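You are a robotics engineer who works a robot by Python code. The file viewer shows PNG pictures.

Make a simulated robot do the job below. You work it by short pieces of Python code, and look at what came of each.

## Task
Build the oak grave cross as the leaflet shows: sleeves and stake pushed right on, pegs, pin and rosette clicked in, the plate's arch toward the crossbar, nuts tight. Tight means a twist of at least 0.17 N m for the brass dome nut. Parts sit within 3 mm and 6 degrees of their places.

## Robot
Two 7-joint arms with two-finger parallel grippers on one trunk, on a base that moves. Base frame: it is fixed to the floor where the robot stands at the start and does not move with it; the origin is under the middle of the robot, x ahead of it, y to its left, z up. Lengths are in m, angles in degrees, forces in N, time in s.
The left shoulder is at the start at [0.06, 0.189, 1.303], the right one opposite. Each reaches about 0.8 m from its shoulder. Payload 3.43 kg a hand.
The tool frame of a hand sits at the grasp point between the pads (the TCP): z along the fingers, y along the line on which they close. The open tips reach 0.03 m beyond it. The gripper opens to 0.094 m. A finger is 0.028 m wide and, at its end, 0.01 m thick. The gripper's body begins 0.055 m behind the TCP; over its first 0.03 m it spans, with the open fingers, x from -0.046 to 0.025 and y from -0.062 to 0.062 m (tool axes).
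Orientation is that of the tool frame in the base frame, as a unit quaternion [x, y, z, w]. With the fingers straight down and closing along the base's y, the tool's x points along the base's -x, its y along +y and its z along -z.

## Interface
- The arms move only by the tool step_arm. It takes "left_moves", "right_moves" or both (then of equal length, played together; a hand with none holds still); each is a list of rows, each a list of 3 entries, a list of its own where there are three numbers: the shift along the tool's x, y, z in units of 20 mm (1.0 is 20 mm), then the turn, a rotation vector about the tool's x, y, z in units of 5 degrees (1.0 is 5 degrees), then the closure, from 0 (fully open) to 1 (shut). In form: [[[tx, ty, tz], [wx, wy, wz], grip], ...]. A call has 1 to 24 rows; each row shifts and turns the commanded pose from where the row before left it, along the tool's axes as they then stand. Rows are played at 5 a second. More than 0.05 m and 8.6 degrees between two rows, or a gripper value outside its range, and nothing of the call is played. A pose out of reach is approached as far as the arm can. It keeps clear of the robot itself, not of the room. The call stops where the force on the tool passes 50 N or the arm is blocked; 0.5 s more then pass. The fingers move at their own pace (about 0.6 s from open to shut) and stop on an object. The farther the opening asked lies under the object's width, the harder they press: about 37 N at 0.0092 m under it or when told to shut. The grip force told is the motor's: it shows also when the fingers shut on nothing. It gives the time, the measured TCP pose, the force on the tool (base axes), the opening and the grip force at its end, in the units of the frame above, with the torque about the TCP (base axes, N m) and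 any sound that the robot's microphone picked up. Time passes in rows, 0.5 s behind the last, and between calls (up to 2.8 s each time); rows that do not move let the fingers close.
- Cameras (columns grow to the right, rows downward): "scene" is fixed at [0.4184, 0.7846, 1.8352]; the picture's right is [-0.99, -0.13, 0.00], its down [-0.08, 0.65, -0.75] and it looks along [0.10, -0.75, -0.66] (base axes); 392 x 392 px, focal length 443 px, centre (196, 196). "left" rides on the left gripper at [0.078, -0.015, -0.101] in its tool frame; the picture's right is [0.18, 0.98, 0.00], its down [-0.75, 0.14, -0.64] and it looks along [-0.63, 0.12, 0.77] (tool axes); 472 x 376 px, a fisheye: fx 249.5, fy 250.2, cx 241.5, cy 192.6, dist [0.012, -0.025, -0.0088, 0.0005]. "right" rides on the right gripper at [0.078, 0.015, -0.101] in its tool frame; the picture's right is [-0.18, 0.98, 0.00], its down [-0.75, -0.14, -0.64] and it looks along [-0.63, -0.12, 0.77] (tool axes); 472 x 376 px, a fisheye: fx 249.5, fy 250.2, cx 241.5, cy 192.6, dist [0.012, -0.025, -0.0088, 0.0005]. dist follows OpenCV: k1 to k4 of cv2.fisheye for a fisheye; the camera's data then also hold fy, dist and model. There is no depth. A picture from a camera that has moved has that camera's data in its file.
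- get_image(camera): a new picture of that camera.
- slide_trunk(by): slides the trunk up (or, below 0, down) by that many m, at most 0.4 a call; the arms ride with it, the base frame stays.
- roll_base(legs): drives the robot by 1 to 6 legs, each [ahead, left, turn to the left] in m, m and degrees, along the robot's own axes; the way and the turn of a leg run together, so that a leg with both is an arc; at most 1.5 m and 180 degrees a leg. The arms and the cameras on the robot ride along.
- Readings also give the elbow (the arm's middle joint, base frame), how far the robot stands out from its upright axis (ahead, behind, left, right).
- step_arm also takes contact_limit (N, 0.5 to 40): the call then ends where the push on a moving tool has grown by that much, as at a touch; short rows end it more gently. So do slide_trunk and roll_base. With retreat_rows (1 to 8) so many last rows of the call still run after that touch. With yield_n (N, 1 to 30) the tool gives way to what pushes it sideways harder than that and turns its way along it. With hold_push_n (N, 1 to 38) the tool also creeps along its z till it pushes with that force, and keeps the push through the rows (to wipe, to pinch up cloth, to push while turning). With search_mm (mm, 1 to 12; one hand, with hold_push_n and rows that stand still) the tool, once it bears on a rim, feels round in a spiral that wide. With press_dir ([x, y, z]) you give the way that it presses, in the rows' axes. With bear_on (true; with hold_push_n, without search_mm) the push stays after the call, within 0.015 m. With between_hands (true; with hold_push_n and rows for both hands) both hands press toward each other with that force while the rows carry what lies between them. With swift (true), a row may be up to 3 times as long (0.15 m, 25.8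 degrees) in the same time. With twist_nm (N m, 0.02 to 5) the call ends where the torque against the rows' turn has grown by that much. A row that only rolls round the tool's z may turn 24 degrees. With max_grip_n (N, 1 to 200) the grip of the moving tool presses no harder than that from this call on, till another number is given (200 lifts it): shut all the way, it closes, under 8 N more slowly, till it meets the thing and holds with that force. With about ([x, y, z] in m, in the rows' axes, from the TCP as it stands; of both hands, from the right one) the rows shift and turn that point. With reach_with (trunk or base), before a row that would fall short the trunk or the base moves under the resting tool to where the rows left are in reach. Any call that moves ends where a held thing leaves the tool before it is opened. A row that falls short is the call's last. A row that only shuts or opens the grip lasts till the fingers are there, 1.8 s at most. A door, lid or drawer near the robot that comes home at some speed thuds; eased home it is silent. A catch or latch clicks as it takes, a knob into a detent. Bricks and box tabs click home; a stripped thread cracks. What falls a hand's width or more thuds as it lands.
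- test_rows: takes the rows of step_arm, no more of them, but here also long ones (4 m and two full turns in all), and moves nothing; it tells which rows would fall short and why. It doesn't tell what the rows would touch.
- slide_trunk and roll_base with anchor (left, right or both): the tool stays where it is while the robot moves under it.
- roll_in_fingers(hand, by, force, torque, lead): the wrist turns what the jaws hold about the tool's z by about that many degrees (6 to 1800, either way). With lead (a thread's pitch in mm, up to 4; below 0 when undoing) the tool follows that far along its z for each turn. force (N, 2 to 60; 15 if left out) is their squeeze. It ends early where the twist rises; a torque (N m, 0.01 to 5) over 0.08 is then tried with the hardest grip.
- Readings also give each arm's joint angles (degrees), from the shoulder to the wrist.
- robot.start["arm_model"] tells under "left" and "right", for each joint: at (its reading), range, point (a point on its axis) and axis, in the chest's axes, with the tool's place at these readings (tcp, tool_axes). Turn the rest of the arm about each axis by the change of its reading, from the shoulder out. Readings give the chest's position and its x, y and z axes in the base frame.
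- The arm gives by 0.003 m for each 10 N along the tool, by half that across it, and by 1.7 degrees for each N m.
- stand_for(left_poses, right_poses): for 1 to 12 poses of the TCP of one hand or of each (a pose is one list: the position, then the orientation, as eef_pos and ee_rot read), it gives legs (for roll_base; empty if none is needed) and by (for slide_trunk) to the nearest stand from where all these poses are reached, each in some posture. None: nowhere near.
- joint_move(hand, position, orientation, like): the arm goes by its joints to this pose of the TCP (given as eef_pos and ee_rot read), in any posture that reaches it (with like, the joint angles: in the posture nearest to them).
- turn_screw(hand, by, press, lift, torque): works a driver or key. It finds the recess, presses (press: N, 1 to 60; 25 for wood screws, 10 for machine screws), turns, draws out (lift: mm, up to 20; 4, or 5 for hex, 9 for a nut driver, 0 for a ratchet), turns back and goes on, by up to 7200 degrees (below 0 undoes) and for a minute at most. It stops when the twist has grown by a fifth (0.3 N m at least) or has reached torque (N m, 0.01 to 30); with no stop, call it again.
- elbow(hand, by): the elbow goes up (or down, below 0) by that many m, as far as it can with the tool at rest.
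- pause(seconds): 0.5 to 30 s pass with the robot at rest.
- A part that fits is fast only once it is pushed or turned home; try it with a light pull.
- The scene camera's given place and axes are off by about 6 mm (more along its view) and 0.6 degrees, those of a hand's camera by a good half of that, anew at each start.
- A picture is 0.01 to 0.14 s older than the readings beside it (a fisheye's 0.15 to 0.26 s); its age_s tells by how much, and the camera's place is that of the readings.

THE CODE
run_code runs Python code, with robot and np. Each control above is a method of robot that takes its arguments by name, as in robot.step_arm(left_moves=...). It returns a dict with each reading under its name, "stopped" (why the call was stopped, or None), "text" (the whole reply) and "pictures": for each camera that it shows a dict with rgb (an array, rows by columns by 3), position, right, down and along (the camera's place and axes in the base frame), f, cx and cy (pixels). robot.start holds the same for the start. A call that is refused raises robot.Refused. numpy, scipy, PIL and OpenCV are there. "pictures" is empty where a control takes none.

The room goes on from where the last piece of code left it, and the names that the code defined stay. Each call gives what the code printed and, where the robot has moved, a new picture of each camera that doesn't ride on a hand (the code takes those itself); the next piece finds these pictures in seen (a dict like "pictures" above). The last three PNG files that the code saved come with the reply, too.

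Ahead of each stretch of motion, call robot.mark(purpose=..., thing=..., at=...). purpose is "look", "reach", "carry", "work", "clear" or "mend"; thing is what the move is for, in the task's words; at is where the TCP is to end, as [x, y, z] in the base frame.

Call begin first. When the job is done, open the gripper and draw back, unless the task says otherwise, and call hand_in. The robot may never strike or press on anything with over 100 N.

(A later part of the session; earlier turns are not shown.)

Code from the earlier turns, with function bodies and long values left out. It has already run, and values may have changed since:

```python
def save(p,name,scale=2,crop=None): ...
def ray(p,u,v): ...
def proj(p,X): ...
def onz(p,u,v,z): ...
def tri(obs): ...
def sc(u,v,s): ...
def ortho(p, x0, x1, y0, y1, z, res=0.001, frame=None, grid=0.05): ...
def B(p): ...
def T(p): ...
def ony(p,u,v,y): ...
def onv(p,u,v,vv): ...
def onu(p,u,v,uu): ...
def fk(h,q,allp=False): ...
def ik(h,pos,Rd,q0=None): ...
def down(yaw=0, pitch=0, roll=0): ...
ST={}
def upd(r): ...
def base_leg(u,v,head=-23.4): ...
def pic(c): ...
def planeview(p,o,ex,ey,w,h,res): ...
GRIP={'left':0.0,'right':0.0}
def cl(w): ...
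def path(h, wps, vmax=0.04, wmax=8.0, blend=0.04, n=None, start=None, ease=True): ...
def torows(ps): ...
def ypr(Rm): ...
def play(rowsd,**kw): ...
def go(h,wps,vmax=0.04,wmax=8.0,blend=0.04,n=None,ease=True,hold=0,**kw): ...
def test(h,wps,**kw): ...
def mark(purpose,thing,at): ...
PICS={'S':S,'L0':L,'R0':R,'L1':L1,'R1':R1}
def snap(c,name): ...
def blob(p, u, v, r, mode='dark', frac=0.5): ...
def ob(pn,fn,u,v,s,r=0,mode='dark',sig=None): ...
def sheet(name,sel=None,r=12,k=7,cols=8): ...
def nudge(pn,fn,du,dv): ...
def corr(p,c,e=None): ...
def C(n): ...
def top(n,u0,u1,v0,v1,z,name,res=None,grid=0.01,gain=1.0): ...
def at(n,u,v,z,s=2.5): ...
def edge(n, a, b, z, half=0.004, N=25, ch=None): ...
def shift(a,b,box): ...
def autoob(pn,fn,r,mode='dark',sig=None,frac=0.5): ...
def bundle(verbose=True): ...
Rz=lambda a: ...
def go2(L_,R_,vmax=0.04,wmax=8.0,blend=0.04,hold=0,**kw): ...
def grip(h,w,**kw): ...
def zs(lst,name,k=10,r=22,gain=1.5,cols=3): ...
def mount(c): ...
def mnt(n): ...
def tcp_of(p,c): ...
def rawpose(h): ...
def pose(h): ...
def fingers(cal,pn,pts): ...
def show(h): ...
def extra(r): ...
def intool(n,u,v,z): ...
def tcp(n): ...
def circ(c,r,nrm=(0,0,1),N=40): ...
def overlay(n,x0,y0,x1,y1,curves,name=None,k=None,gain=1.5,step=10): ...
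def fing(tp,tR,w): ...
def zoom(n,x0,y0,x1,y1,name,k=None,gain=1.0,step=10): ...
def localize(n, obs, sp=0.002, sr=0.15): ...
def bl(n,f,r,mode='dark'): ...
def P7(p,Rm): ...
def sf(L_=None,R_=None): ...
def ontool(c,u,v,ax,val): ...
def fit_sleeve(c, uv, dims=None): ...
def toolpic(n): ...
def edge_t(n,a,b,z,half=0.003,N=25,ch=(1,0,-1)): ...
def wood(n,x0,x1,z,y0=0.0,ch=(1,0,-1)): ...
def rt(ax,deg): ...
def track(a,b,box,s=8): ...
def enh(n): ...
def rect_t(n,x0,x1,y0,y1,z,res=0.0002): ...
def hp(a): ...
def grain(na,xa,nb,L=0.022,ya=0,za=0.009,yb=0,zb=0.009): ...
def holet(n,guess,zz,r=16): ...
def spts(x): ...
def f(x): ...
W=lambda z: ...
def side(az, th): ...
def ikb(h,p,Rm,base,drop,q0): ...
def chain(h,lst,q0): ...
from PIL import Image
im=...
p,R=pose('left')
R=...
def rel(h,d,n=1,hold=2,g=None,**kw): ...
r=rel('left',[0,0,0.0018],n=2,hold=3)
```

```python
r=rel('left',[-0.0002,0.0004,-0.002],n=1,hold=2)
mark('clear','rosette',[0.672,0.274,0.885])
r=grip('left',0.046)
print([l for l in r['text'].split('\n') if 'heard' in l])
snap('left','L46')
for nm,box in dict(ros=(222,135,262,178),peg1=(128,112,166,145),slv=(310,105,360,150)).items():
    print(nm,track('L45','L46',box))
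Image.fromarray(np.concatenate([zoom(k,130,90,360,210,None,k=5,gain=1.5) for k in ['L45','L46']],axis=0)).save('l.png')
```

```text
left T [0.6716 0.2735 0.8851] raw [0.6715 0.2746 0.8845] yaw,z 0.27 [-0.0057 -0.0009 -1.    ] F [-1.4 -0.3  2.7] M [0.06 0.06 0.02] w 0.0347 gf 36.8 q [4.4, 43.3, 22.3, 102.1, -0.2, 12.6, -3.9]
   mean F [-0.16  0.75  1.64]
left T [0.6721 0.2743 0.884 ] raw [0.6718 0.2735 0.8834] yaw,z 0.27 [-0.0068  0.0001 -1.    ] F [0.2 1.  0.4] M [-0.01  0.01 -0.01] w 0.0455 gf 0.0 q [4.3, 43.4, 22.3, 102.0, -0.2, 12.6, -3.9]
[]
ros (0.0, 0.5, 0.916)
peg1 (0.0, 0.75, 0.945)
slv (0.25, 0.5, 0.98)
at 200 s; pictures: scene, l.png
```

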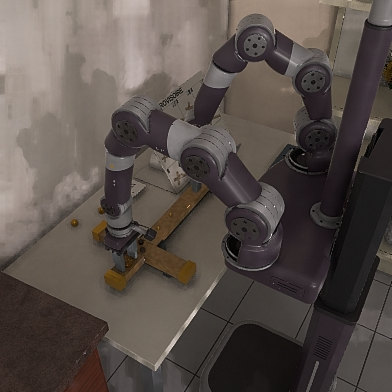

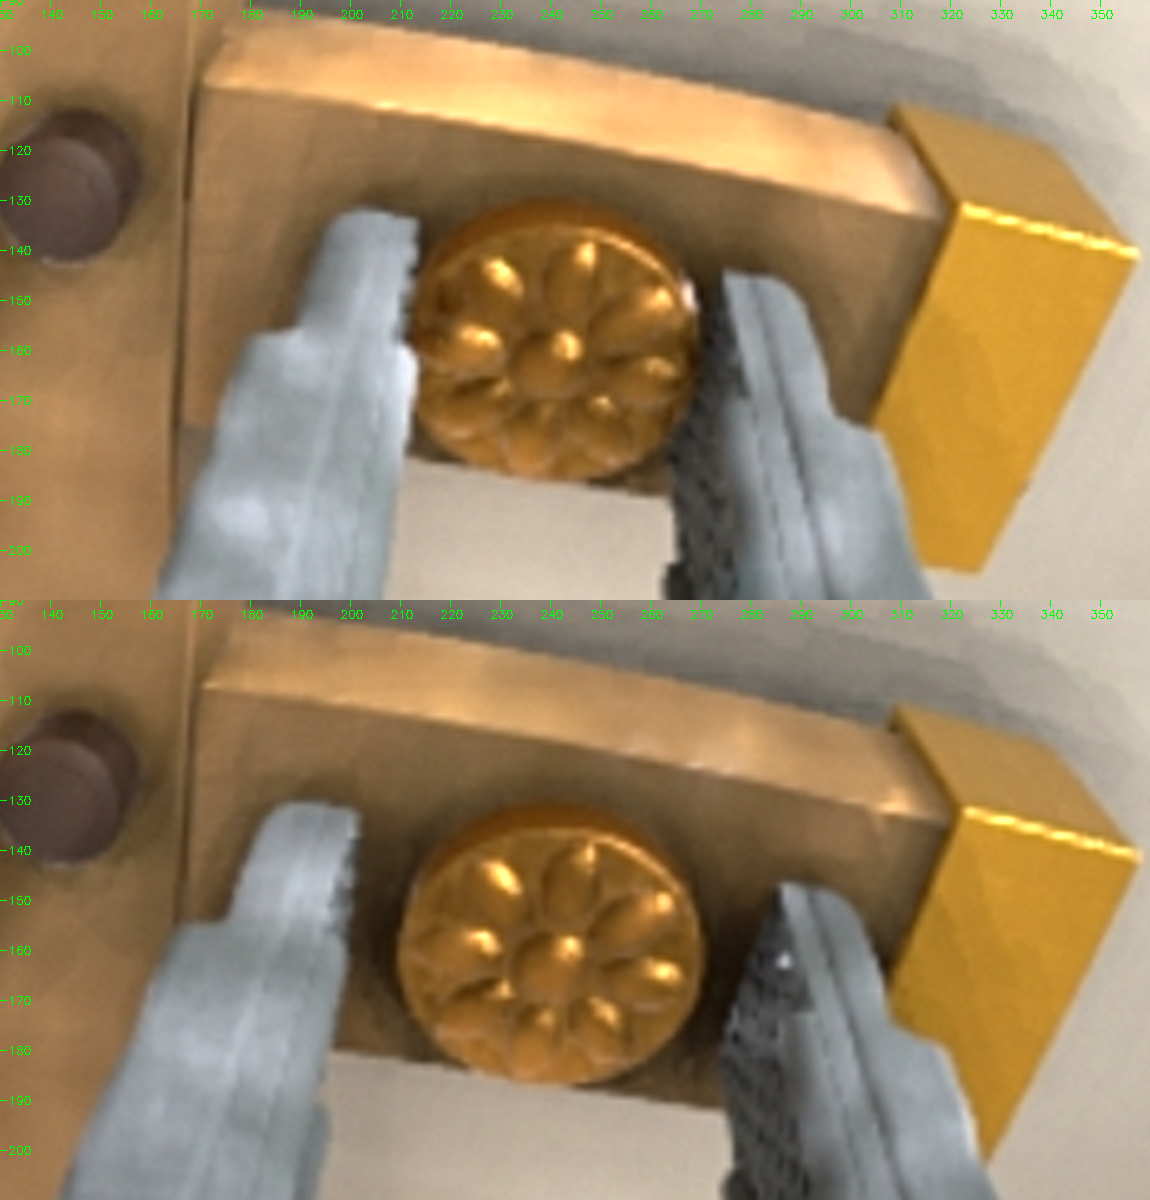

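```python
base=T([*ST['robot x, y, heading'][:2],0])[:2]; print(base); drop=1.302-ST['chest position'][2]
q_now=ST['left_joint angles']
q0,e,a,_=ikb('left',[0.672,0.274,0.96],down(0),base,drop,q_now); print(np.round(q0))
for tgt in ([0.72,0.10,0.97],[0.74,0.12,0.96],[0.76,0.14,0.96]):
    q1,e,a,_=ikb('left',tgt,side(-90,40),base,drop,[1,47,20,90,-108,-54,118]); print(tgt,np.round(q1),round(e,1),round(a,1))
    off=np.array([base[0],base[1],1.302-drop])
    for s in np.linspace(0,1,9):
        p,Rm,pts=fk('left',q0+(q1-q0)*s,True); p=p+off
        print('  ',round(s,2),'tcp',np.round(p,3),'tip',np.round(p+Rm@[0,0,0.03],3),'cam',np.round(p+Rm@[0.078,-0.015,-0.101],3),'wrist',np.round(pts[5]+off,3))
q=chain('left',[('pre',[0.72,0.10,0.97],side(-90,40),base,drop),('pre2',[0.83,0.10,0.97],side(-90,40),(0.36,0.06),drop),('above',[0.895,0.085,0.865],side(-90,40),(0.36,0.06),drop),('pick',[0.895,0.05,0.835],side(-90,40),(0.36,0.06),drop),
 ('lift',[0.895,0.05,0.87],side(-90,25),(0.36,0.06),drop),('up',[0.86,0.05,0.94],side(-90,15),(0.36,0.06),drop),
 ('sw',[0.63,0.05,0.94],side(-90,15),(0.13,0.06),drop),('sw',[0.62,0.06,0.93],side(-60,12),(0.13,0.06),drop),('sw',[0.61,0.07,0.92],side(-30,8),(0.13,0.06),drop),('sw',[0.60,0.078,0.89],side(0,5),(0.13,0.06),drop),('put',[0.60,0.078,0.858],side(0,5),(0.13,0.06),drop)],[1,47,20,90,-108,-54,118])
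```

```text
[0.2526 0.0565]
[  4.  33.  19. 108.  -0.  21.  -4.]
[0.72, 0.1, 0.97] [   1.   46.   20.   91. -109.  -54.  118.] 0.0 0.0
   0.0 tcp [0.672 0.274 0.96 ] tip [0.672 0.274 0.93 ] cam [0.594 0.259 1.061] wrist [0.672 0.274 1.165]
   0.12 tcp [0.713 0.284 0.956] tip [0.718 0.286 0.926] cam [0.62  0.261 1.041] wrist [0.679 0.272 1.158]
   0.25 tcp [0.753 0.278 0.957] tip [0.763 0.279 0.928] cam [0.647 0.256 1.026] wrist [0.686 0.27  1.15 ]
   0.38 tcp [0.785 0.257 0.96 ] tip [0.799 0.255 0.934] cam [0.67  0.242 1.016] wrist [0.692 0.268 1.143]
   0.5 tcp [0.804 0.224 0.964] tip [0.82  0.218 0.94 ] cam [0.685 0.222 1.012] wrist [0.698 0.266 1.135]
   0.62 tcp [0.807 0.186 0.968] tip [0.822 0.174 0.945] cam [0.688 0.2   1.014] wrist [0.704 0.264 1.127]
   0.75 tcp [0.793 0.148 0.97 ] tip [0.805 0.131 0.948] cam [0.679 0.181 1.021] wrist [0.71  0.262 1.119]
   0.88 tcp [0.762 0.118 0.97 ] tip [0.769 0.097 0.95 ] cam [0.662 0.169 1.032] wrist [0.715 0.259 1.11 ]
   1.0 tcp [0.72 0.1  0.97] tip [0.72  0.077 0.951] cam [0.642 0.168 1.046] wrist [0.72  0.257 1.102]
[0.74, 0.12, 0.96] [   4.   51.   18.   86. -113.  -56.  121.] 0.0 0.0
   0.0 tcp [0.672 0.274 0.96 ] tip [0.672 0.274 0.93 ] cam [0.594 0.259 1.061] wrist [0.672 0.274 1.165]
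   0.12 tcp [0.718 0.287 0.955] tip [0.724 0.289 0.926] cam [0.624 0.264 1.04 ] wrist [0.682 0.274 1.157]
   0.25 tcp [0.763 0.283 0.956] tip [0.773 0.285 0.928] cam [0.655 0.261 1.023] wrist [0.691 0.275 1.148]
   0.38 tcp [0.799 0.264 0.96 ] tip [0.813 0.262 0.933] cam [0.682 0.249 1.013] wrist [0.701 0.275 1.139]
   0.5 tcp [0.82  0.233 0.964] tip [0.837 0.226 0.939] cam [0.7   0.231 1.008] wrist [0.709 0.276 1.13 ]
   0.62 tcp [0.825 0.196 0.966] tip [0.841 0.184 0.943] cam [0.705 0.21  1.009] wrist [0.718 0.276 1.121]
   0.75 tcp [0.811 0.16  0.966] tip [0.824 0.144 0.945] cam [0.697 0.194 1.014] wrist [0.725 0.277 1.111]
   0.88 tcp [0.782 0.133 0.964] tip [0.789 0.112 0.943] cam [0.681 0.186 1.024] wrist [0.733 0.277 1.102]
   1.0 tcp [0.74 0.12 0.96] tip [0.74  0.097 0.941] cam [0.662 0.188 1.036] wrist [0.74  0.277 1.092]
[0.76, 0.14, 0.96] [   6.   54.   16.   81. -117.  -58.  124.] 0.0 0.0
   0.0 tcp [0.672 0.274 0.96 ] tip [0.672 0.274 0.93 ] cam [0.594 0.259 1.061] wrist [0.672 0.274 1.165]
   0.12 tcp [0.724 0.29  0.956] tip [0.73  0.292 0.927] cam [0.629 0.266 1.039] wrist [0.685 0.277 1.157]
   0.25 tcp [0.774 0.288 0.958] tip [0.785 0.289 0.931] cam [0.665 0.264 1.023] wrist [0.697 0.279 1.148]
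   0.38 tcp [0.814 0.27  0.964] tip [0.829 0.268 0.938] cam [0.696 0.254 1.013] wrist [0.709 0.282 1.14 ]
   0.5 tcp [0.838 0.24  0.969] tip [0.856 0.233 0.946] cam [0.716 0.238 1.009] wrist [0.721 0.285 1.131]
   0.62 tcp [0.844 0.205 0.972] tip [0.861 0.192 0.95 ] cam [0.723 0.22  1.01 ] wrist [0.731 0.288 1.121]
   0.75 tcp [0.831 0.172 0.971] tip [0.844 0.154 0.951] cam [0.716 0.206 1.016] wrist [0.741 0.291 1.112]
   0.88 tcp [0.802 0.148 0.967] tip [0.809 0.127 0.947] cam [0.7   0.202 1.025] wrist [0.751 0.294 1.102]
   1.0 tcp [0.76 0.14 0.96] tip [0.76  0.117 0.941] cam [0.682 0.208 1.036] wrist [0.76  0.297 1.092]
pre [   1.   46.   20.   91. -109.  -54.  118.] err 0.0 0.0 J3 [0.43 0.25 1.31] elbow [0.59 0.25 1.34] wrist [0.72 0.26 1.1 ]
pre2 [   1.   47.   20.   91. -109.  -54.  119.] err 0.0 0.0 J3 [0.53 0.25 1.31] elbow [0.69 0.26 1.34] wrist [0.83 0.26 1.1 ]
above [  -1.   75.   12.   64. -112.  -55.  126.] err 0.0 0.0 J3 [0.57 0.25 1.24] elbow [0.73 0.25 1.22] wrist [0.89 0.24 1.  ]
pick [  -5.   81.   11.   59. -109.  -54.  128.] err 0.0 0.0 J3 [0.57 0.24 1.22] elbow [0.73 0.22 1.18] wrist [0.89 0.21 0.97]
lift [  -2.   82.   11.   57. -101.  -67.  122.] err 0.0 0.0 J3 [0.58 0.25 1.22] elbow [0.73 0.24 1.18] wrist [0.89 0.24 0.96]
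up [ -0.  69.  17.  72. -95. -76. 112.] err 0.0 0.0 J3 [0.57 0.25 1.26] elbow [0.73 0.25 1.23] wrist [0.86 0.25 0.99]
sw [ -0.  69.  17.  72. -95. -76. 112.] err 0.0 0.0 J3 [0.34 0.25 1.26] elbow [0.5  0.25 1.23] wrist [0.63 0.25 0.99]
sw [ -3.  60.  31.  89. -57. -78.  90.] err 0.0 0.0 J3 [0.33 0.24 1.28] elbow [0.48 0.24 1.24] wrist [0.52 0.23 0.97]
sw [-18.  60.  39.  95. -12. -95.  87.] err 0.0 0.0 J3 [0.32 0.21 1.28] elbow [0.46 0.16 1.22] wrist [0.43 0.17 0.95]
sw [-40.  68.  38.  85.  40. -94.  97.] err 0.0 0.0 J3 [0.3  0.16 1.26] elbow [0.41 0.07 1.18] wrist [0.4  0.08 0.91]
put [-40.  75.  37.  79.  40. -94.  97.] err 0.0 0.0 J3 [0.31 0.15 1.24] elbow [0.41 0.07 1.15] wrist [0.4  0.08 0.88]
at 200 s; pictures: none, as the robot has not moved
```

```python
q=chain('left',[('pre',[0.795,0.10,0.94],side(-90,35),base,drop),('pick',[0.895,0.05,0.834],side(-90,35),(0.34,0.06),drop),('lift',[0.895,0.05,0.87],side(-90,25),(0.34,0.06),drop)],[1,47,20,90,-108,-54,118])
tgt=[0.785,0.10,0.945]
q1,e,a,_=ikb('left',tgt,side(-90,35),base,drop,[1,47,20,90,-108,-54,118])
for s in np.linspace(0,1,7):
    p,Rm,pts=fk('left',q0+(q1-q0)*s,True); p=p+off
    print('  ',round(s,2),'tip',np.round(p+Rm@[0,0,0.03],3),'cam',np.round(p+Rm@[0.078,-0.015,-0.101],3))
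mark('clear','rosette',[0.675,0.272,0.96])
r=go('left',[([0.672,0.274,0.91],down(0),cl(0.046)),([0.675,0.272,0.96],down(0),cl(0.018))],vmax=0.035)
mark('reach','plate',tgt)
P=P7(tgt,side(-90,35))
r=upd(robot.joint_move(hand='left',position=P[:3],orientation=P[3:],like=[float(x) for x in q1])); extra(r); show('left')
snap('right','R51'); snap('left','L47')
Image.fromarray(np.concatenate([PICS[k]['rgb'] for k in ['L47','R51']],axis=1)).resize((1888,752),Image.LANCZOS).save('l.png')
```

```text
pre [   2.   65.   12.   70. -113.  -62.  128.] err 0.0 0.0 J3 [0.46 0.25 1.26] elbow [0.62 0.26 1.27] wrist [0.79 0.27 1.06]
pick [  -4.   89.    7.   50. -109.  -60.  131.] err 0.0 0.0 J3 [0.56 0.24 1.2 ] elbow [0.71 0.23 1.15] wrist [0.89 0.22 0.95]
lift [  -2.   87.    7.   51. -104.  -69.  128.] err 0.0 0.0 J3 [0.56 0.25 1.21] elbow [0.71 0.24 1.16] wrist [0.89 0.24 0.96]
   0.0 tip [0.672 0.274 0.93 ] cam [0.594 0.259 1.061]
   0.17 tip [0.759 0.288 0.924] cam [0.649 0.261 1.028]
   0.33 tip [0.834 0.264 0.931] cam [0.702 0.247 1.007]
   0.5 tip [0.879 0.213 0.94 ] cam [0.737 0.219 0.998]
   0.67 tip [0.884 0.15  0.945] cam [0.745 0.189 0.998]
   0.83 tip [0.848 0.099 0.94 ] cam [0.73  0.172 1.005]
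   1.0 tip [0.785 0.075 0.928] cam [0.707 0.174 1.015]
left T [0.6746 0.2724 0.9594] raw [0.6744 0.2726 0.9597] yaw,z -0.0 [ 0.0037 -0.003  -1.    ] F [ 0.4 -0.1 -1.2] M [-0.02 -0.02  0.03] w 0.0176 gf 0.1 q [4.2, 32.0, 19.0, 107.7, 0.6, 20.9, -4.8]
left T [0.7848 0.1018 0.9444] raw [0.7848 0.0997 0.9448] yaw,z -0.01 [-0.0017 -0.8185 -0.5745] F [ 0.3 -0.1  0.3] M [0.01 0.02 0.01] w 0.0176 gf 0.3 q [2.6, 69.5, -3.4, 84.7, -111.0, -61.1, 123.8]
at 204 s; pictures: scene, l.png
```

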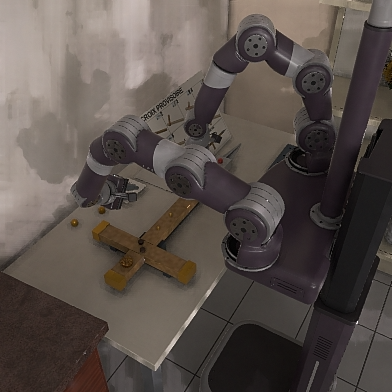

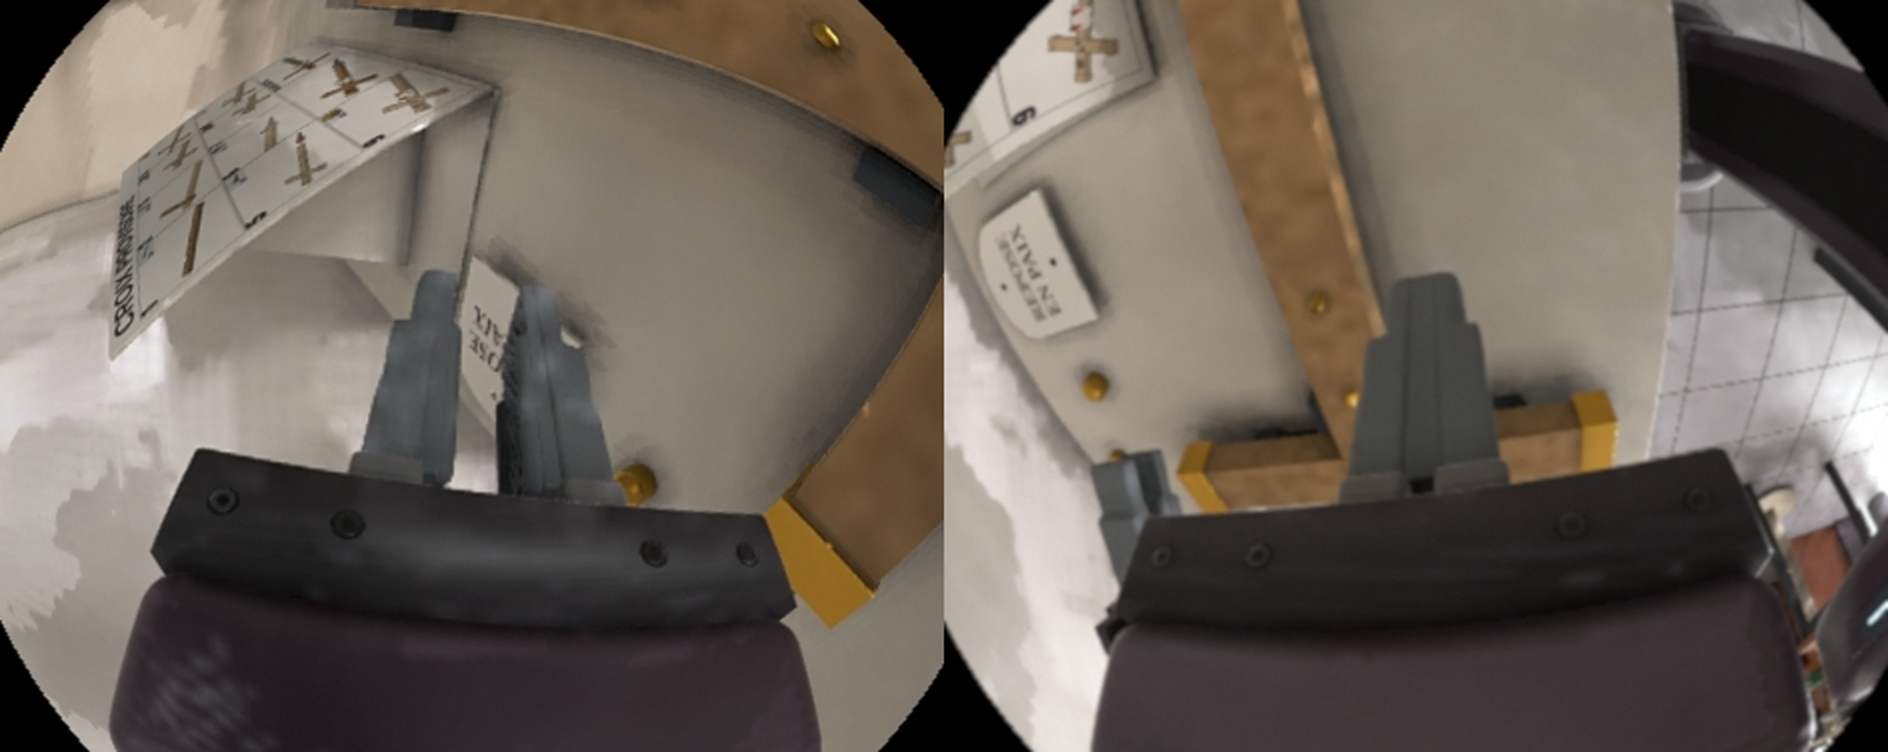

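```python
mark('reach','plate',[0.885,0.103,0.944])
leg=base_leg(0.352,0.058); print(leg)
r=upd(robot.roll_base(legs=[leg])); extra(r); show('left'); show('right'); print(T([*ST['robot x, y, heading'][:2],0]),ST['robot x, y, heading'])
snap('right','R52'); snap('left','L48')
Image.fromarray(np.concatenate([PICS[k]['rgb'] for k in ['L48','R52']],axis=1)).resize((1888,752),Image.LANCZOS).save('l.png')
top('R52',0.80,1.0,-0.11,0.24,0.8185,'t.png')
```

```text
[0.09939542628172754, 0.0012511402666160348, -0.1999999999999993]
left T [0.8828 0.1003 0.9451] raw [0.8829 0.099  0.9458] yaw,z -0.41 [-0.0064 -0.8184 -0.5746] F [-0.5  0.6  0.2] M [ 0.02 -0.02 -0.01] w 0.0176 gf 0.2 q [2.6, 69.5, -3.4, 84.7, -111.0, -61.2, 123.8]
right T [0.6972 0.0013 0.9925] raw [0.6958 0.0031 0.9902] yaw,z 89.65 [ 0.0026  0.0022 -1.    ] F [ 0.2 -0.6  0. ] M [0.01 0.   0.  ] w 0.0001 gf 28.1 q [-25.2, 12.6, 35.0, 109.4, -0.1, 22.8, -64.6]
[0.3466 0.0544 0.    ] [0.3397, -0.0877, -23.5]
at 206 s; pictures: scene, l.png, t.png
```

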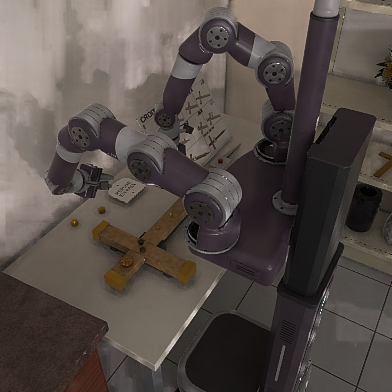

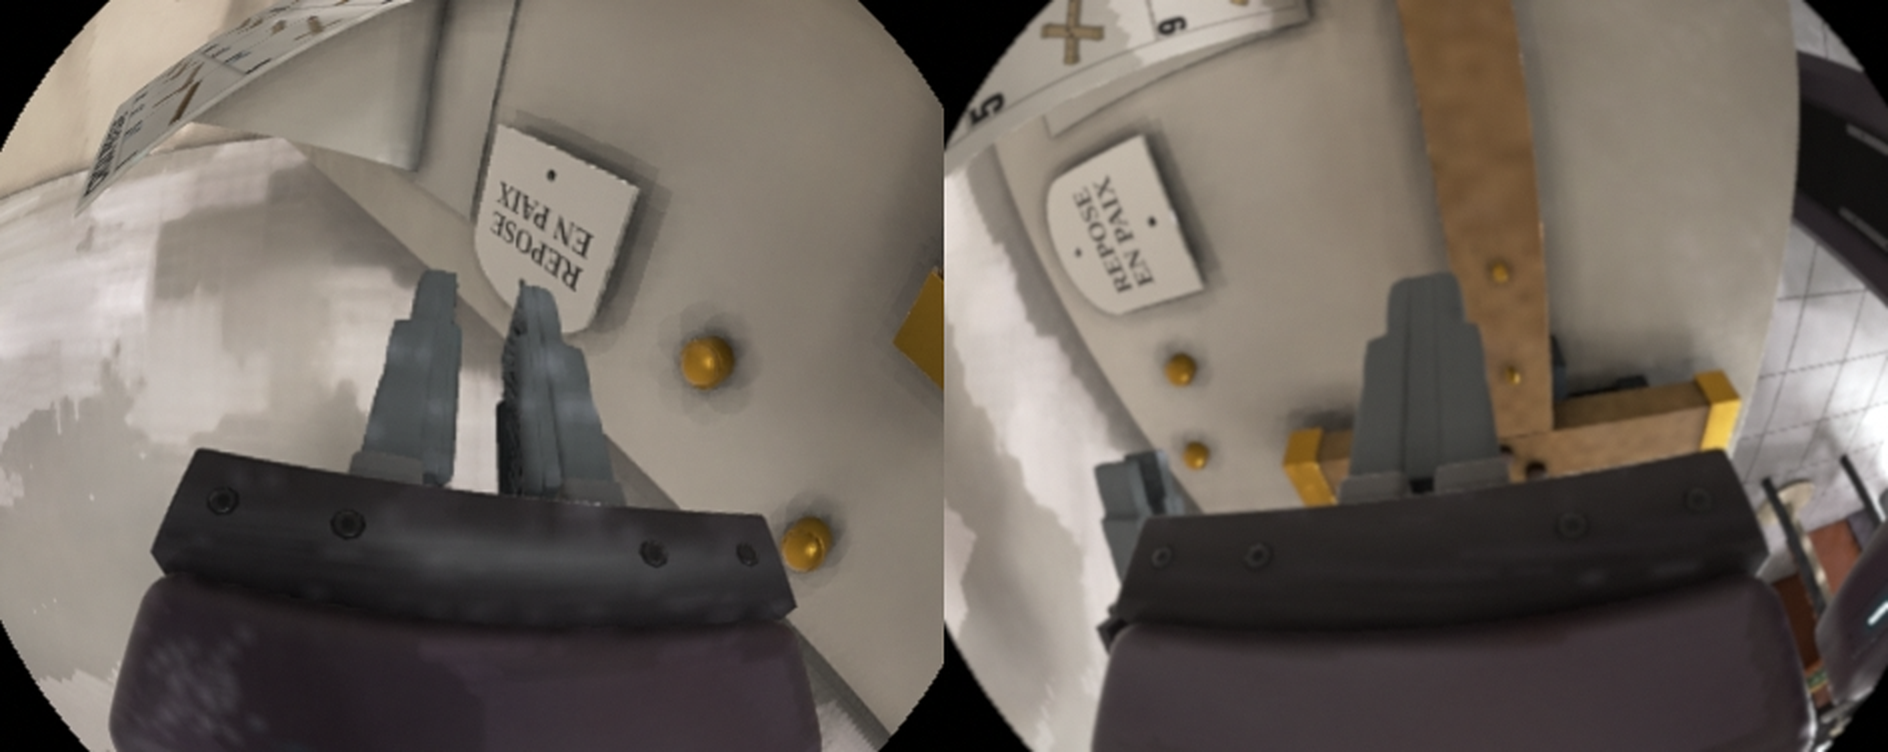

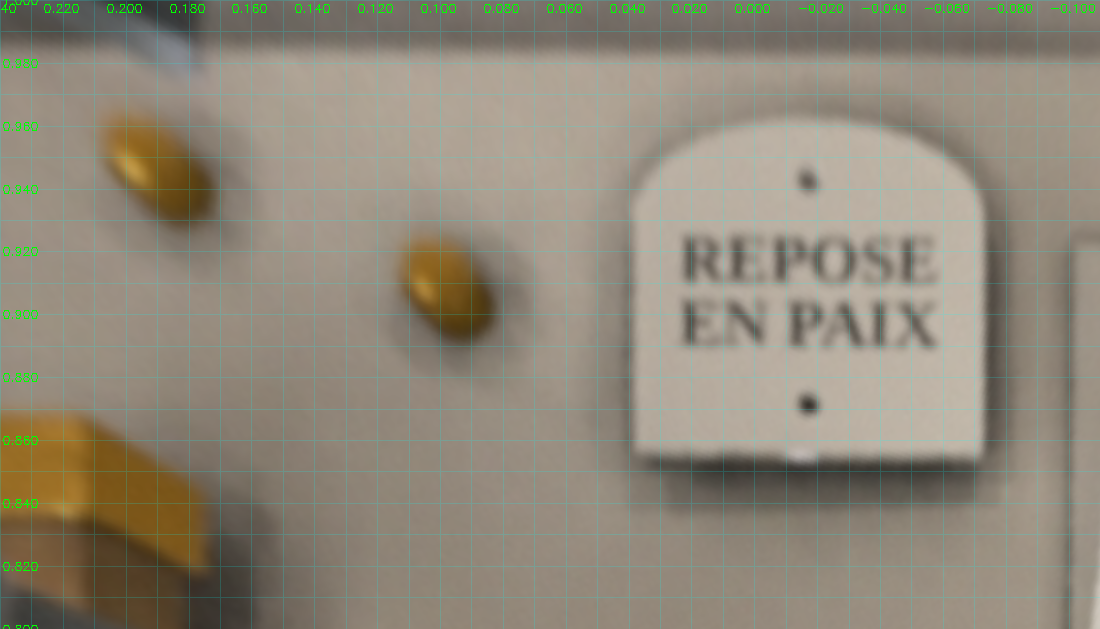

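```python
zoom('L48',225,50,385,210,'l.png',gain=1.5)
zoom('R52',40,55,160,205,'t.png',gain=1.5)
```

```text
at 206 s; pictures: l.png, t.png
```

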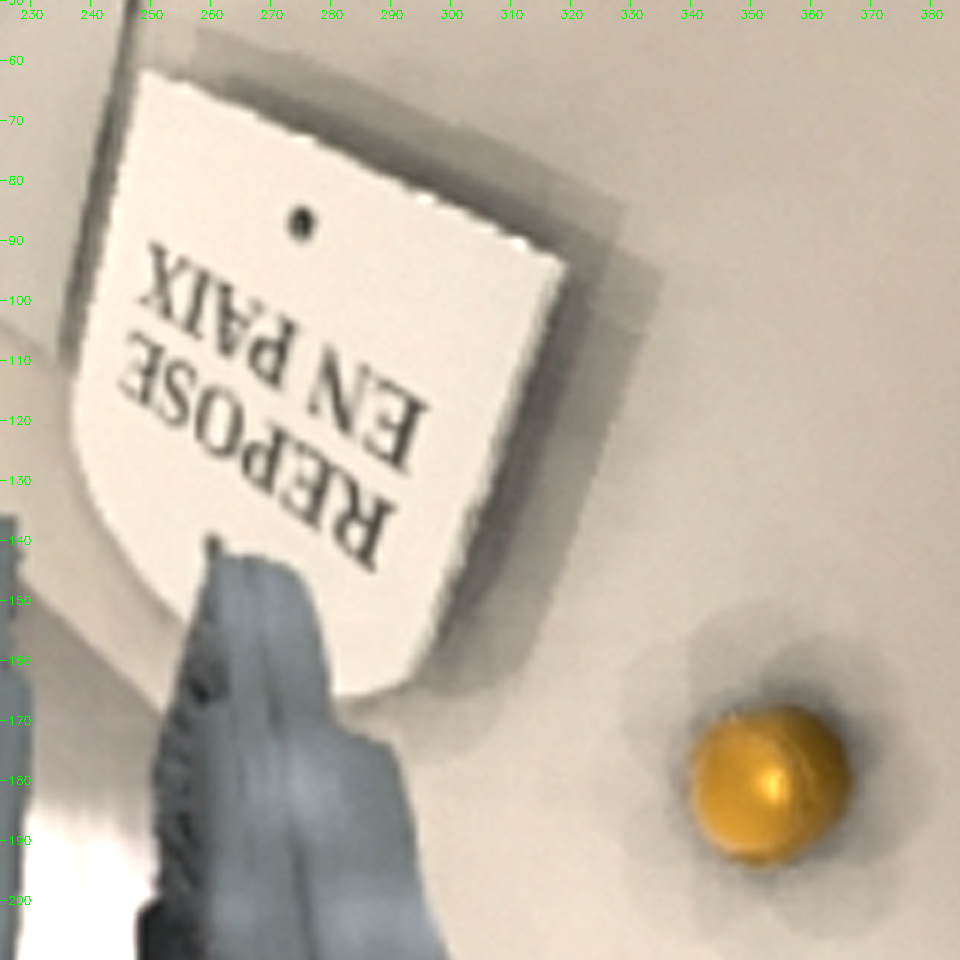

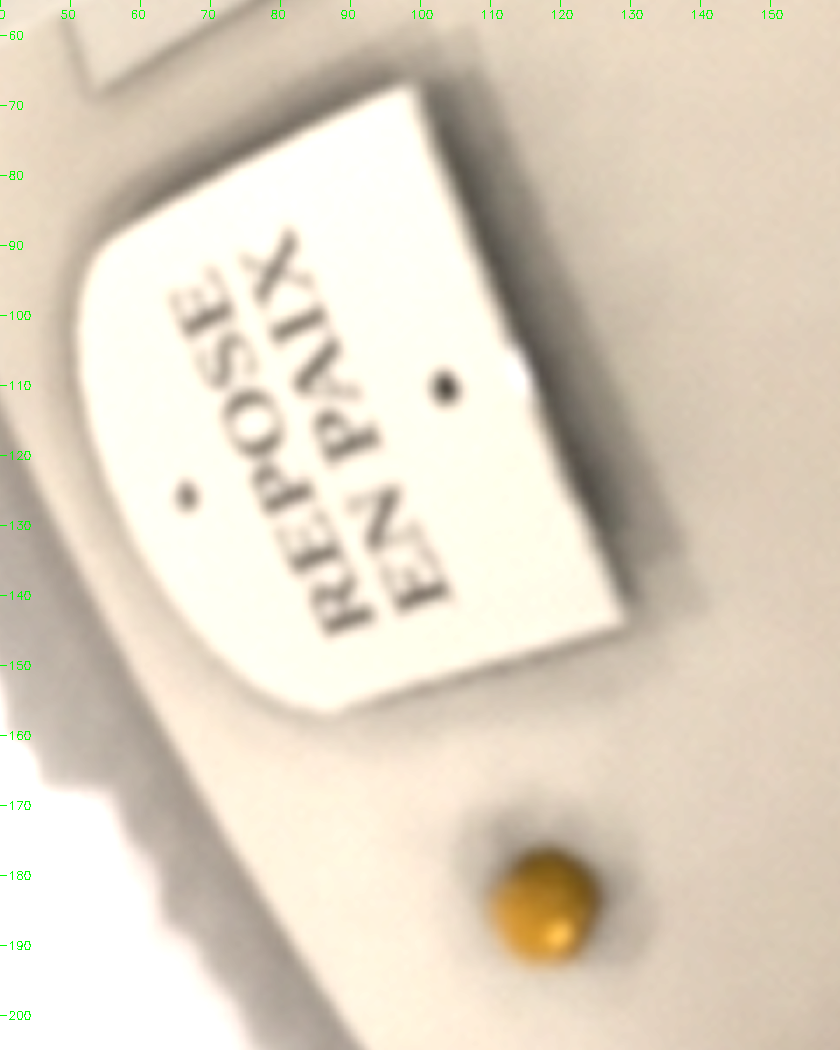

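```python
def tt(obs):
    X,res=tri([(C(n),u,v) for n,u,v in obs]); return np.round(T(X),4),res
print('hole1',tt([('L48',275.2,87),('R52',103.5,110.3)]))
print('hole2',tt([('L48',260.5,141),('R52',66.8,126)]))
print('cornerL',tt([('L48',317.5,94),('R52',128.7,144.3)]))
print('cornerR',tt([('L48',248.3,62),('R52',98.5,67)]))
print('nut2',tt([('L48',353.3,180.5),('R52',118,184.6)]))
n1=blob(PICS['L48'],403,272,22,'yellow'); n2=blob(PICS['R52'],126,227,13,'yellow'); print('nut1',tt([('L48',*n1),('R52',*n2)]))
for z in (0.816,0.8185,0.821):
    print(z,[np.round(T(onz(C('L48'),u,v,z))[:2],4) for u,v in [(275.2,87),(260.5,141),(317.5,94),(248.3,62),(296,157)]])
```

```text
hole1 (array([ 0.8691, -0.0174,  0.8196]), [[-0.8, 0.7], [0.9, -0.2]])
hole2 (array([ 0.9381, -0.0173,  0.8213]), [[-0.7, 0.6], [0.7, -0.3]])
cornerL (array([0.8552, 0.0384, 0.8191]), [[-1.1, 1.0], [1.0, -0.2]])
cornerR (array([ 0.8538, -0.0722,  0.8192]), [[-0.1, 0.1], [0.2, -0.0]])
nut2 (array([0.9137, 0.1036, 0.8089]), [[-1.1, 0.9], [0.8, -0.2]])
nut1 (array([0.9515, 0.1969, 0.8101]), [[-1.2, 0.9], [0.7, -0.3]])
0.816 [array([ 0.8691, -0.0201]), array([ 0.9405, -0.0217]), array([0.8547, 0.037 ]), array([ 0.8545, -0.0761]), array([0.9277, 0.0368])]
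0.8185 [array([ 0.8683, -0.0176]), array([ 0.9387, -0.0192]), array([0.854 , 0.0388]), array([ 0.8538, -0.0729]), array([0.9262, 0.0385])]
0.821 [array([ 0.8675, -0.0152]), array([ 0.937 , -0.0167]), array([0.8534, 0.0405]), array([ 0.8532, -0.0698]), array([0.9246, 0.0402])]
at 206 s; pictures: none, as the robot has not moved
```

```python
mark('reach','plate',[0.897,0.051,0.835])
r=go('left',[([0.895,0.086,0.875],side(-90,35),cl(0.018)),([0.897,0.0725,0.851],side(-90,35),cl(0.018))],vmax=0.025,hold=2)
snap('right','R53'); snap('left','L49')
zoom('L49',170,60,400,270,'l.png',gain=1.5)
zoom('R53',40,55,190,260,'t.png',gain=1.3)
```

```text
left T [0.8961 0.0729 0.8511] raw [0.8975 0.0721 0.8511] yaw,z -0.02 [-0.0034 -0.8194 -0.5732] F [-0.3 -0.6  0.3] M [ 0.01  0.   -0.01] w 0.0176 gf 0.0 q [-0.8, 88.1, -3.7, 66.1, -108.4, -59.7, 125.1]
at 208 s; pictures: scene, l.png, t.png
```

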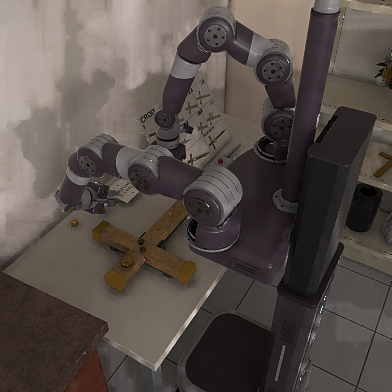

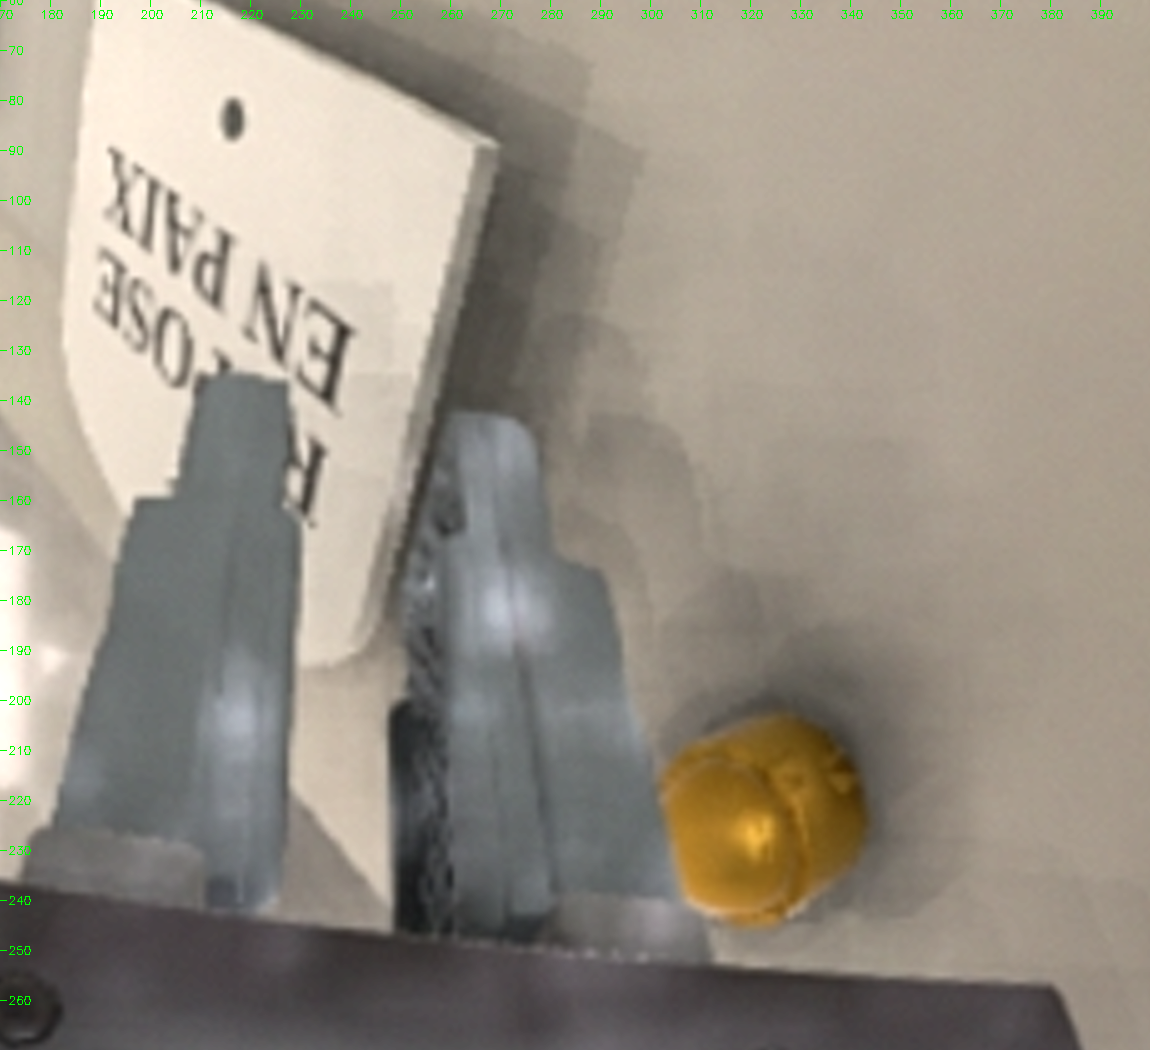

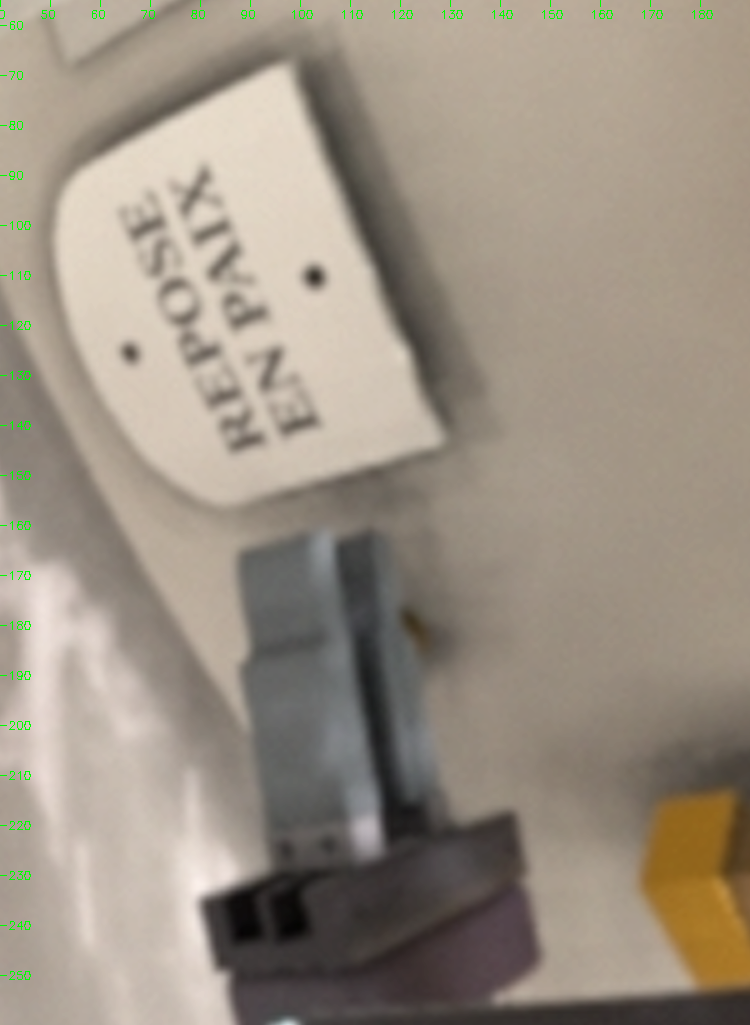

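```python
print('cornerL',tt([('L48',317.3,94),('L49',264.7,89)]),tt([('L49',264.7,89),('R53',128.5,143)]))
print('hole1',tt([('L48',275.2,87),('L49',216.4,83.6)]),tt([('L49',216.4,83.6),('R53',102.8,110.2)]))
p,R=pose('left')
for z in (0.818,0.819,0.820):
    X=T(onz(C('L49'),264.7,89,z)); X2=T(onz(C('L49'),244,172,z)); print(z,np.round(X,4),np.round(X2,4),'tool',np.round(R.T@(X-p),4),np.round(R.T@(X2-p),4))
# thickness
X=T(onz(C('L49'),264.7,89,0.819))
for dz in (0.003,0.004): print(dz,proj(C('L49'),B(X-[0,0,dz])))
# finger tip corners on tool plane x=+0.014
for nm,(u,v) in dict(low_in=(260,142.5),low_out=(276,145),up_in=(227,136),up_out=(210,135),low_step=(291,175),low_step_in=(281,171)).items():
    print(nm,np.round(ontool('left',u,v,0,0.0125),4))
print('nut',tt([('L48',353.3,180.5),('L49',322.5,224)]))
```

```text
cornerL (array([0.8543, 0.0389, 0.8189]), [[-0.0, 0.2], [0.0, -0.4]]) (array([0.8561, 0.0367, 0.8175]), [[-1.2, 1.3], [0.8, -0.3]])
hole1 (array([ 0.8696, -0.0197,  0.8163]), [[-0.0, 0.5], [0.0, -0.7]]) (array([ 0.8708, -0.0179,  0.8182]), [[-1.2, 1.5], [1.1, -0.5]])
0.818 [0.8548 0.038  0.818 ] [0.9179 0.0376 0.818 ] tool [0.0411 0.0073 0.0477] [-0.022   0.0068  0.0478]
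0.819 [0.8544 0.0391 0.819 ] [0.9169 0.0386 0.819 ] tool [0.0415 0.0071 0.0462] [-0.021   0.0066  0.0464]
0.82 [0.854  0.0401 0.82  ] [0.9159 0.0397 0.82  ] tool [0.0419 0.0069 0.0448] [-0.02    0.0064  0.0449]
0.003 [268.3974  89.0599]
0.004 [269.6087  89.0826]
low_in [0.0125 0.0097 0.0313]
low_out [0.0125 0.0198 0.0318]
up_in [ 0.0125 -0.0104  0.0325]
up_out [ 0.0125 -0.0204  0.0305]
low_step [0.0125 0.0244 0.0019]
low_step_in [0.0125 0.0193 0.004 ]
nut (array([0.9139, 0.1037, 0.8057]), [[0.5, 0.3], [-0.7, -0.6]])
at 208 s; pictures: none, as the robot has not moved
```

```python
r=go('left',[([0.897,0.0635,0.8388],side(-90,35),cl(0.018)),([0.897,0.0545,0.8350],side(-90,35),cl(0.018))],vmax=0.005,blend=0.005,hold=2,contact_limit=3)
snap('right','R54'); snap('left','L50')
zoom('L50',170,60,400,270,'l.png',gain=1.5)
zoom('R54',40,55,190,260,'t.png',gain=1.3)
```

```text
left T [0.8988 0.0541 0.8334] raw [0.8986 0.0529 0.8351] yaw,z 0.1 [ 0.003  -0.8173 -0.5762] F [-0.6 -0.2 -0.3] M [ 0.   -0.03 -0.03] w 0.0176 gf 0.0 q [-2.9, 91.4, -4.1, 62.3, -107.1, -58.6, 126.0]
at 210 s; pictures: scene, l.png, t.png
```

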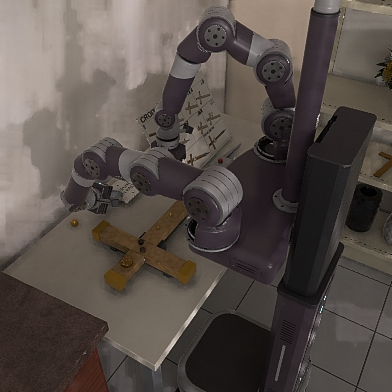

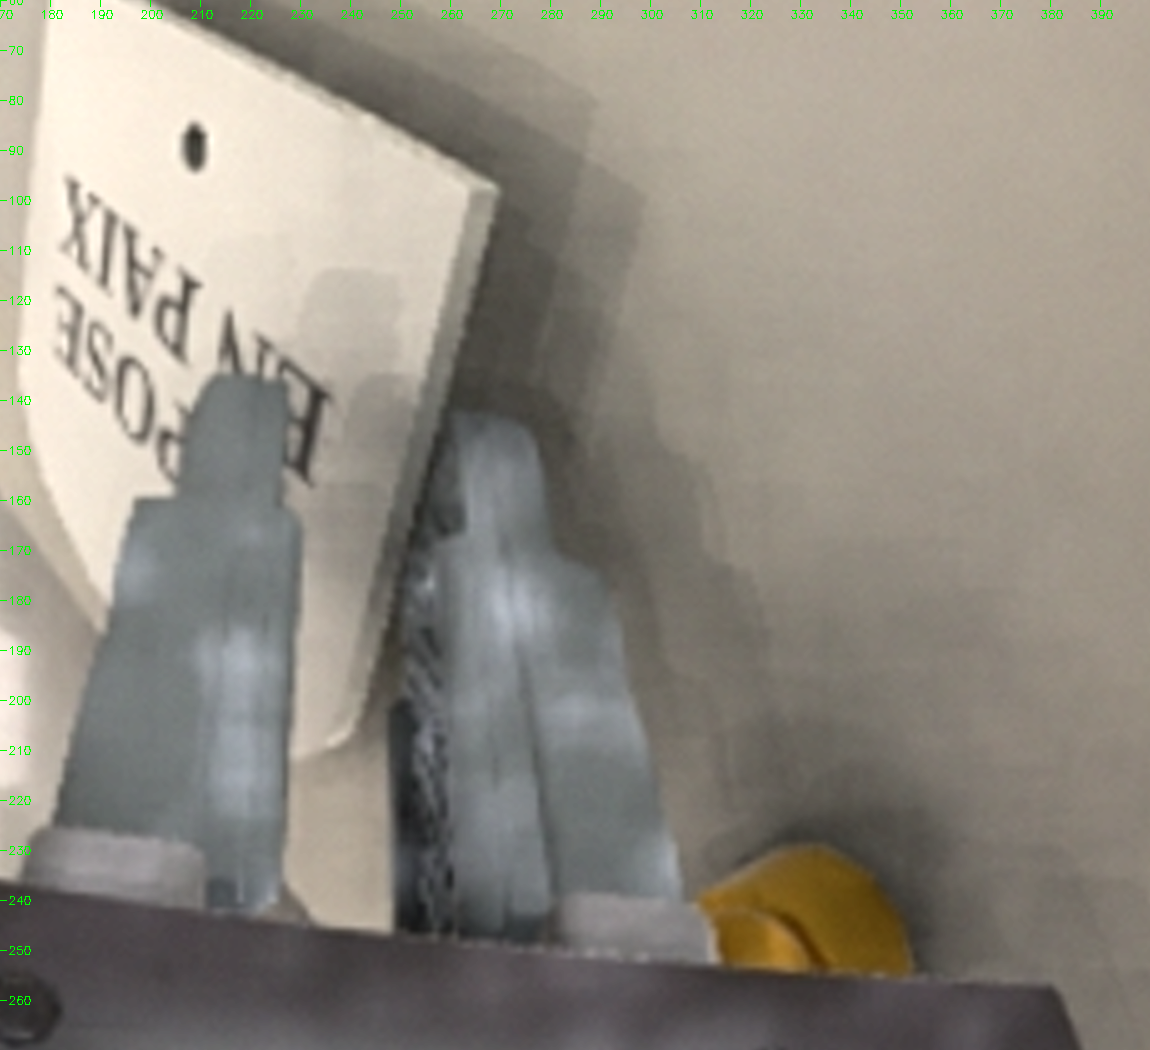

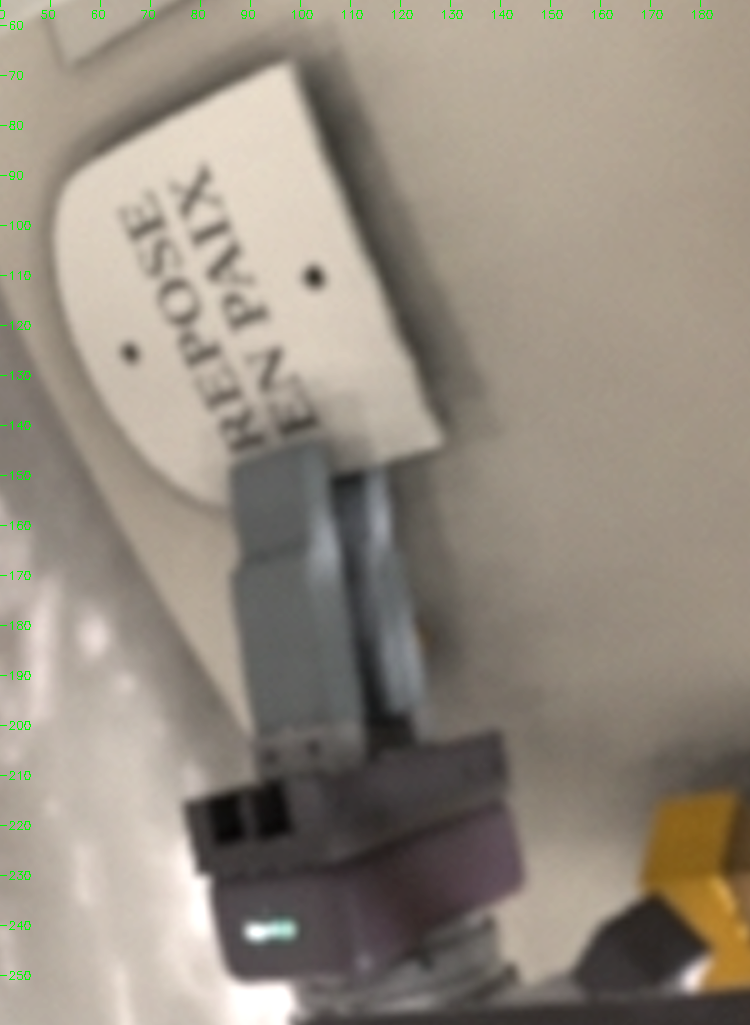

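```python
def loc3(n,obs):
    # translation-only fix of the tool pose from known points
    c=C(n); A=np.zeros((3,3)); b=np.zeros(3)
    for X,(u,v) in obs:
        d=T(ray(c,u,v)); M=np.eye(3)-np.outer(d,d); A+=M; b+=M@np.array(X)
    o=np.linalg.solve(A,b); sh=o-T(c['position']); p,R=PICS[n]['tcp']
    return p+sh,R,[np.round(proj(c,B(np.array(X)-sh))-uv,1).tolist() for X,uv in obs]
PL={k:T(onz(C('L49'),u,v,0.819)) for k,(u,v) in dict(cor=(264.7,89),h1=(216.4,83.6),E=(240.5,126),R=(234.5,150)).items()}
print(PL)
p,R,res=loc3('L50',[(PL['cor'],(263.7,97.3)),(PL['h1'],(208.7,89.3)),(PL['E'],(235.5,139.3))]); print(np.round(p,4),res)
for X in ([0.8985,0.0387,0.819],[0.8985,0.0387,0.815]): print(np.round(R.T@(np.array(X)-p),4))
print('low outer tip',np.round(p+R@[0,0.020,0.0315],4))
```

```text
{'cor': array([0.8544, 0.0391, 0.819 ]), 'h1': array([ 0.8687, -0.0152,  0.819 ]), 'E': array([0.8871, 0.0242, 0.819 ]), 'R': array([0.9075, 0.0231, 0.819 ])}
[0.8981 0.0538 0.8341] [[-0.2, 0.2], [-0.2, -0.1], [0.3, -0.0]]
[-0.0003  0.0036  0.021 ]
[-0.0003  0.0069  0.0233]
low outer tip [0.8983 0.0396 0.7996]
at 210 s; pictures: none, as the robot has not moved
```

```python
r=rel('left',[0,-0.0035,0.0001],n=1,hold=1)
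r=grip('left',None)
snap('right','R55'); snap('left','L51')
zoom('L51',170,60,400,270,'l.png',gain=1.5)
zoom('R55',40,55,190,260,'t.png',gain=1.3)
```

```text
left T [0.8985 0.0502 0.8351] raw [0.8973 0.0499 0.8354] yaw,z 0.01 [ 0.0006 -0.8167 -0.5771] F [-0.2  0.1 -0.5] M [-0.01  0.04  0.02] w 0.0177 gf 0.1 q [-3.3, 91.3, -4.0, 62.4, -106.8, -58.3, 126.0]
   mean F [ 0.13 -0.02 -0.36]
left T [0.8967 0.0503 0.836 ] raw [0.9001 0.0493 0.8379] yaw,z -0.06 [ 0.0002 -0.8252 -0.5649] F [-0.6 -0.1  2.5] M [-0.32  0.1  -0.01] w 0.0066 gf 36.9 q [-3.1, 91.8, -4.0, 61.9, -106.3, -59.2, 125.7]
at 211 s; pictures: scene, l.png, t.png
```

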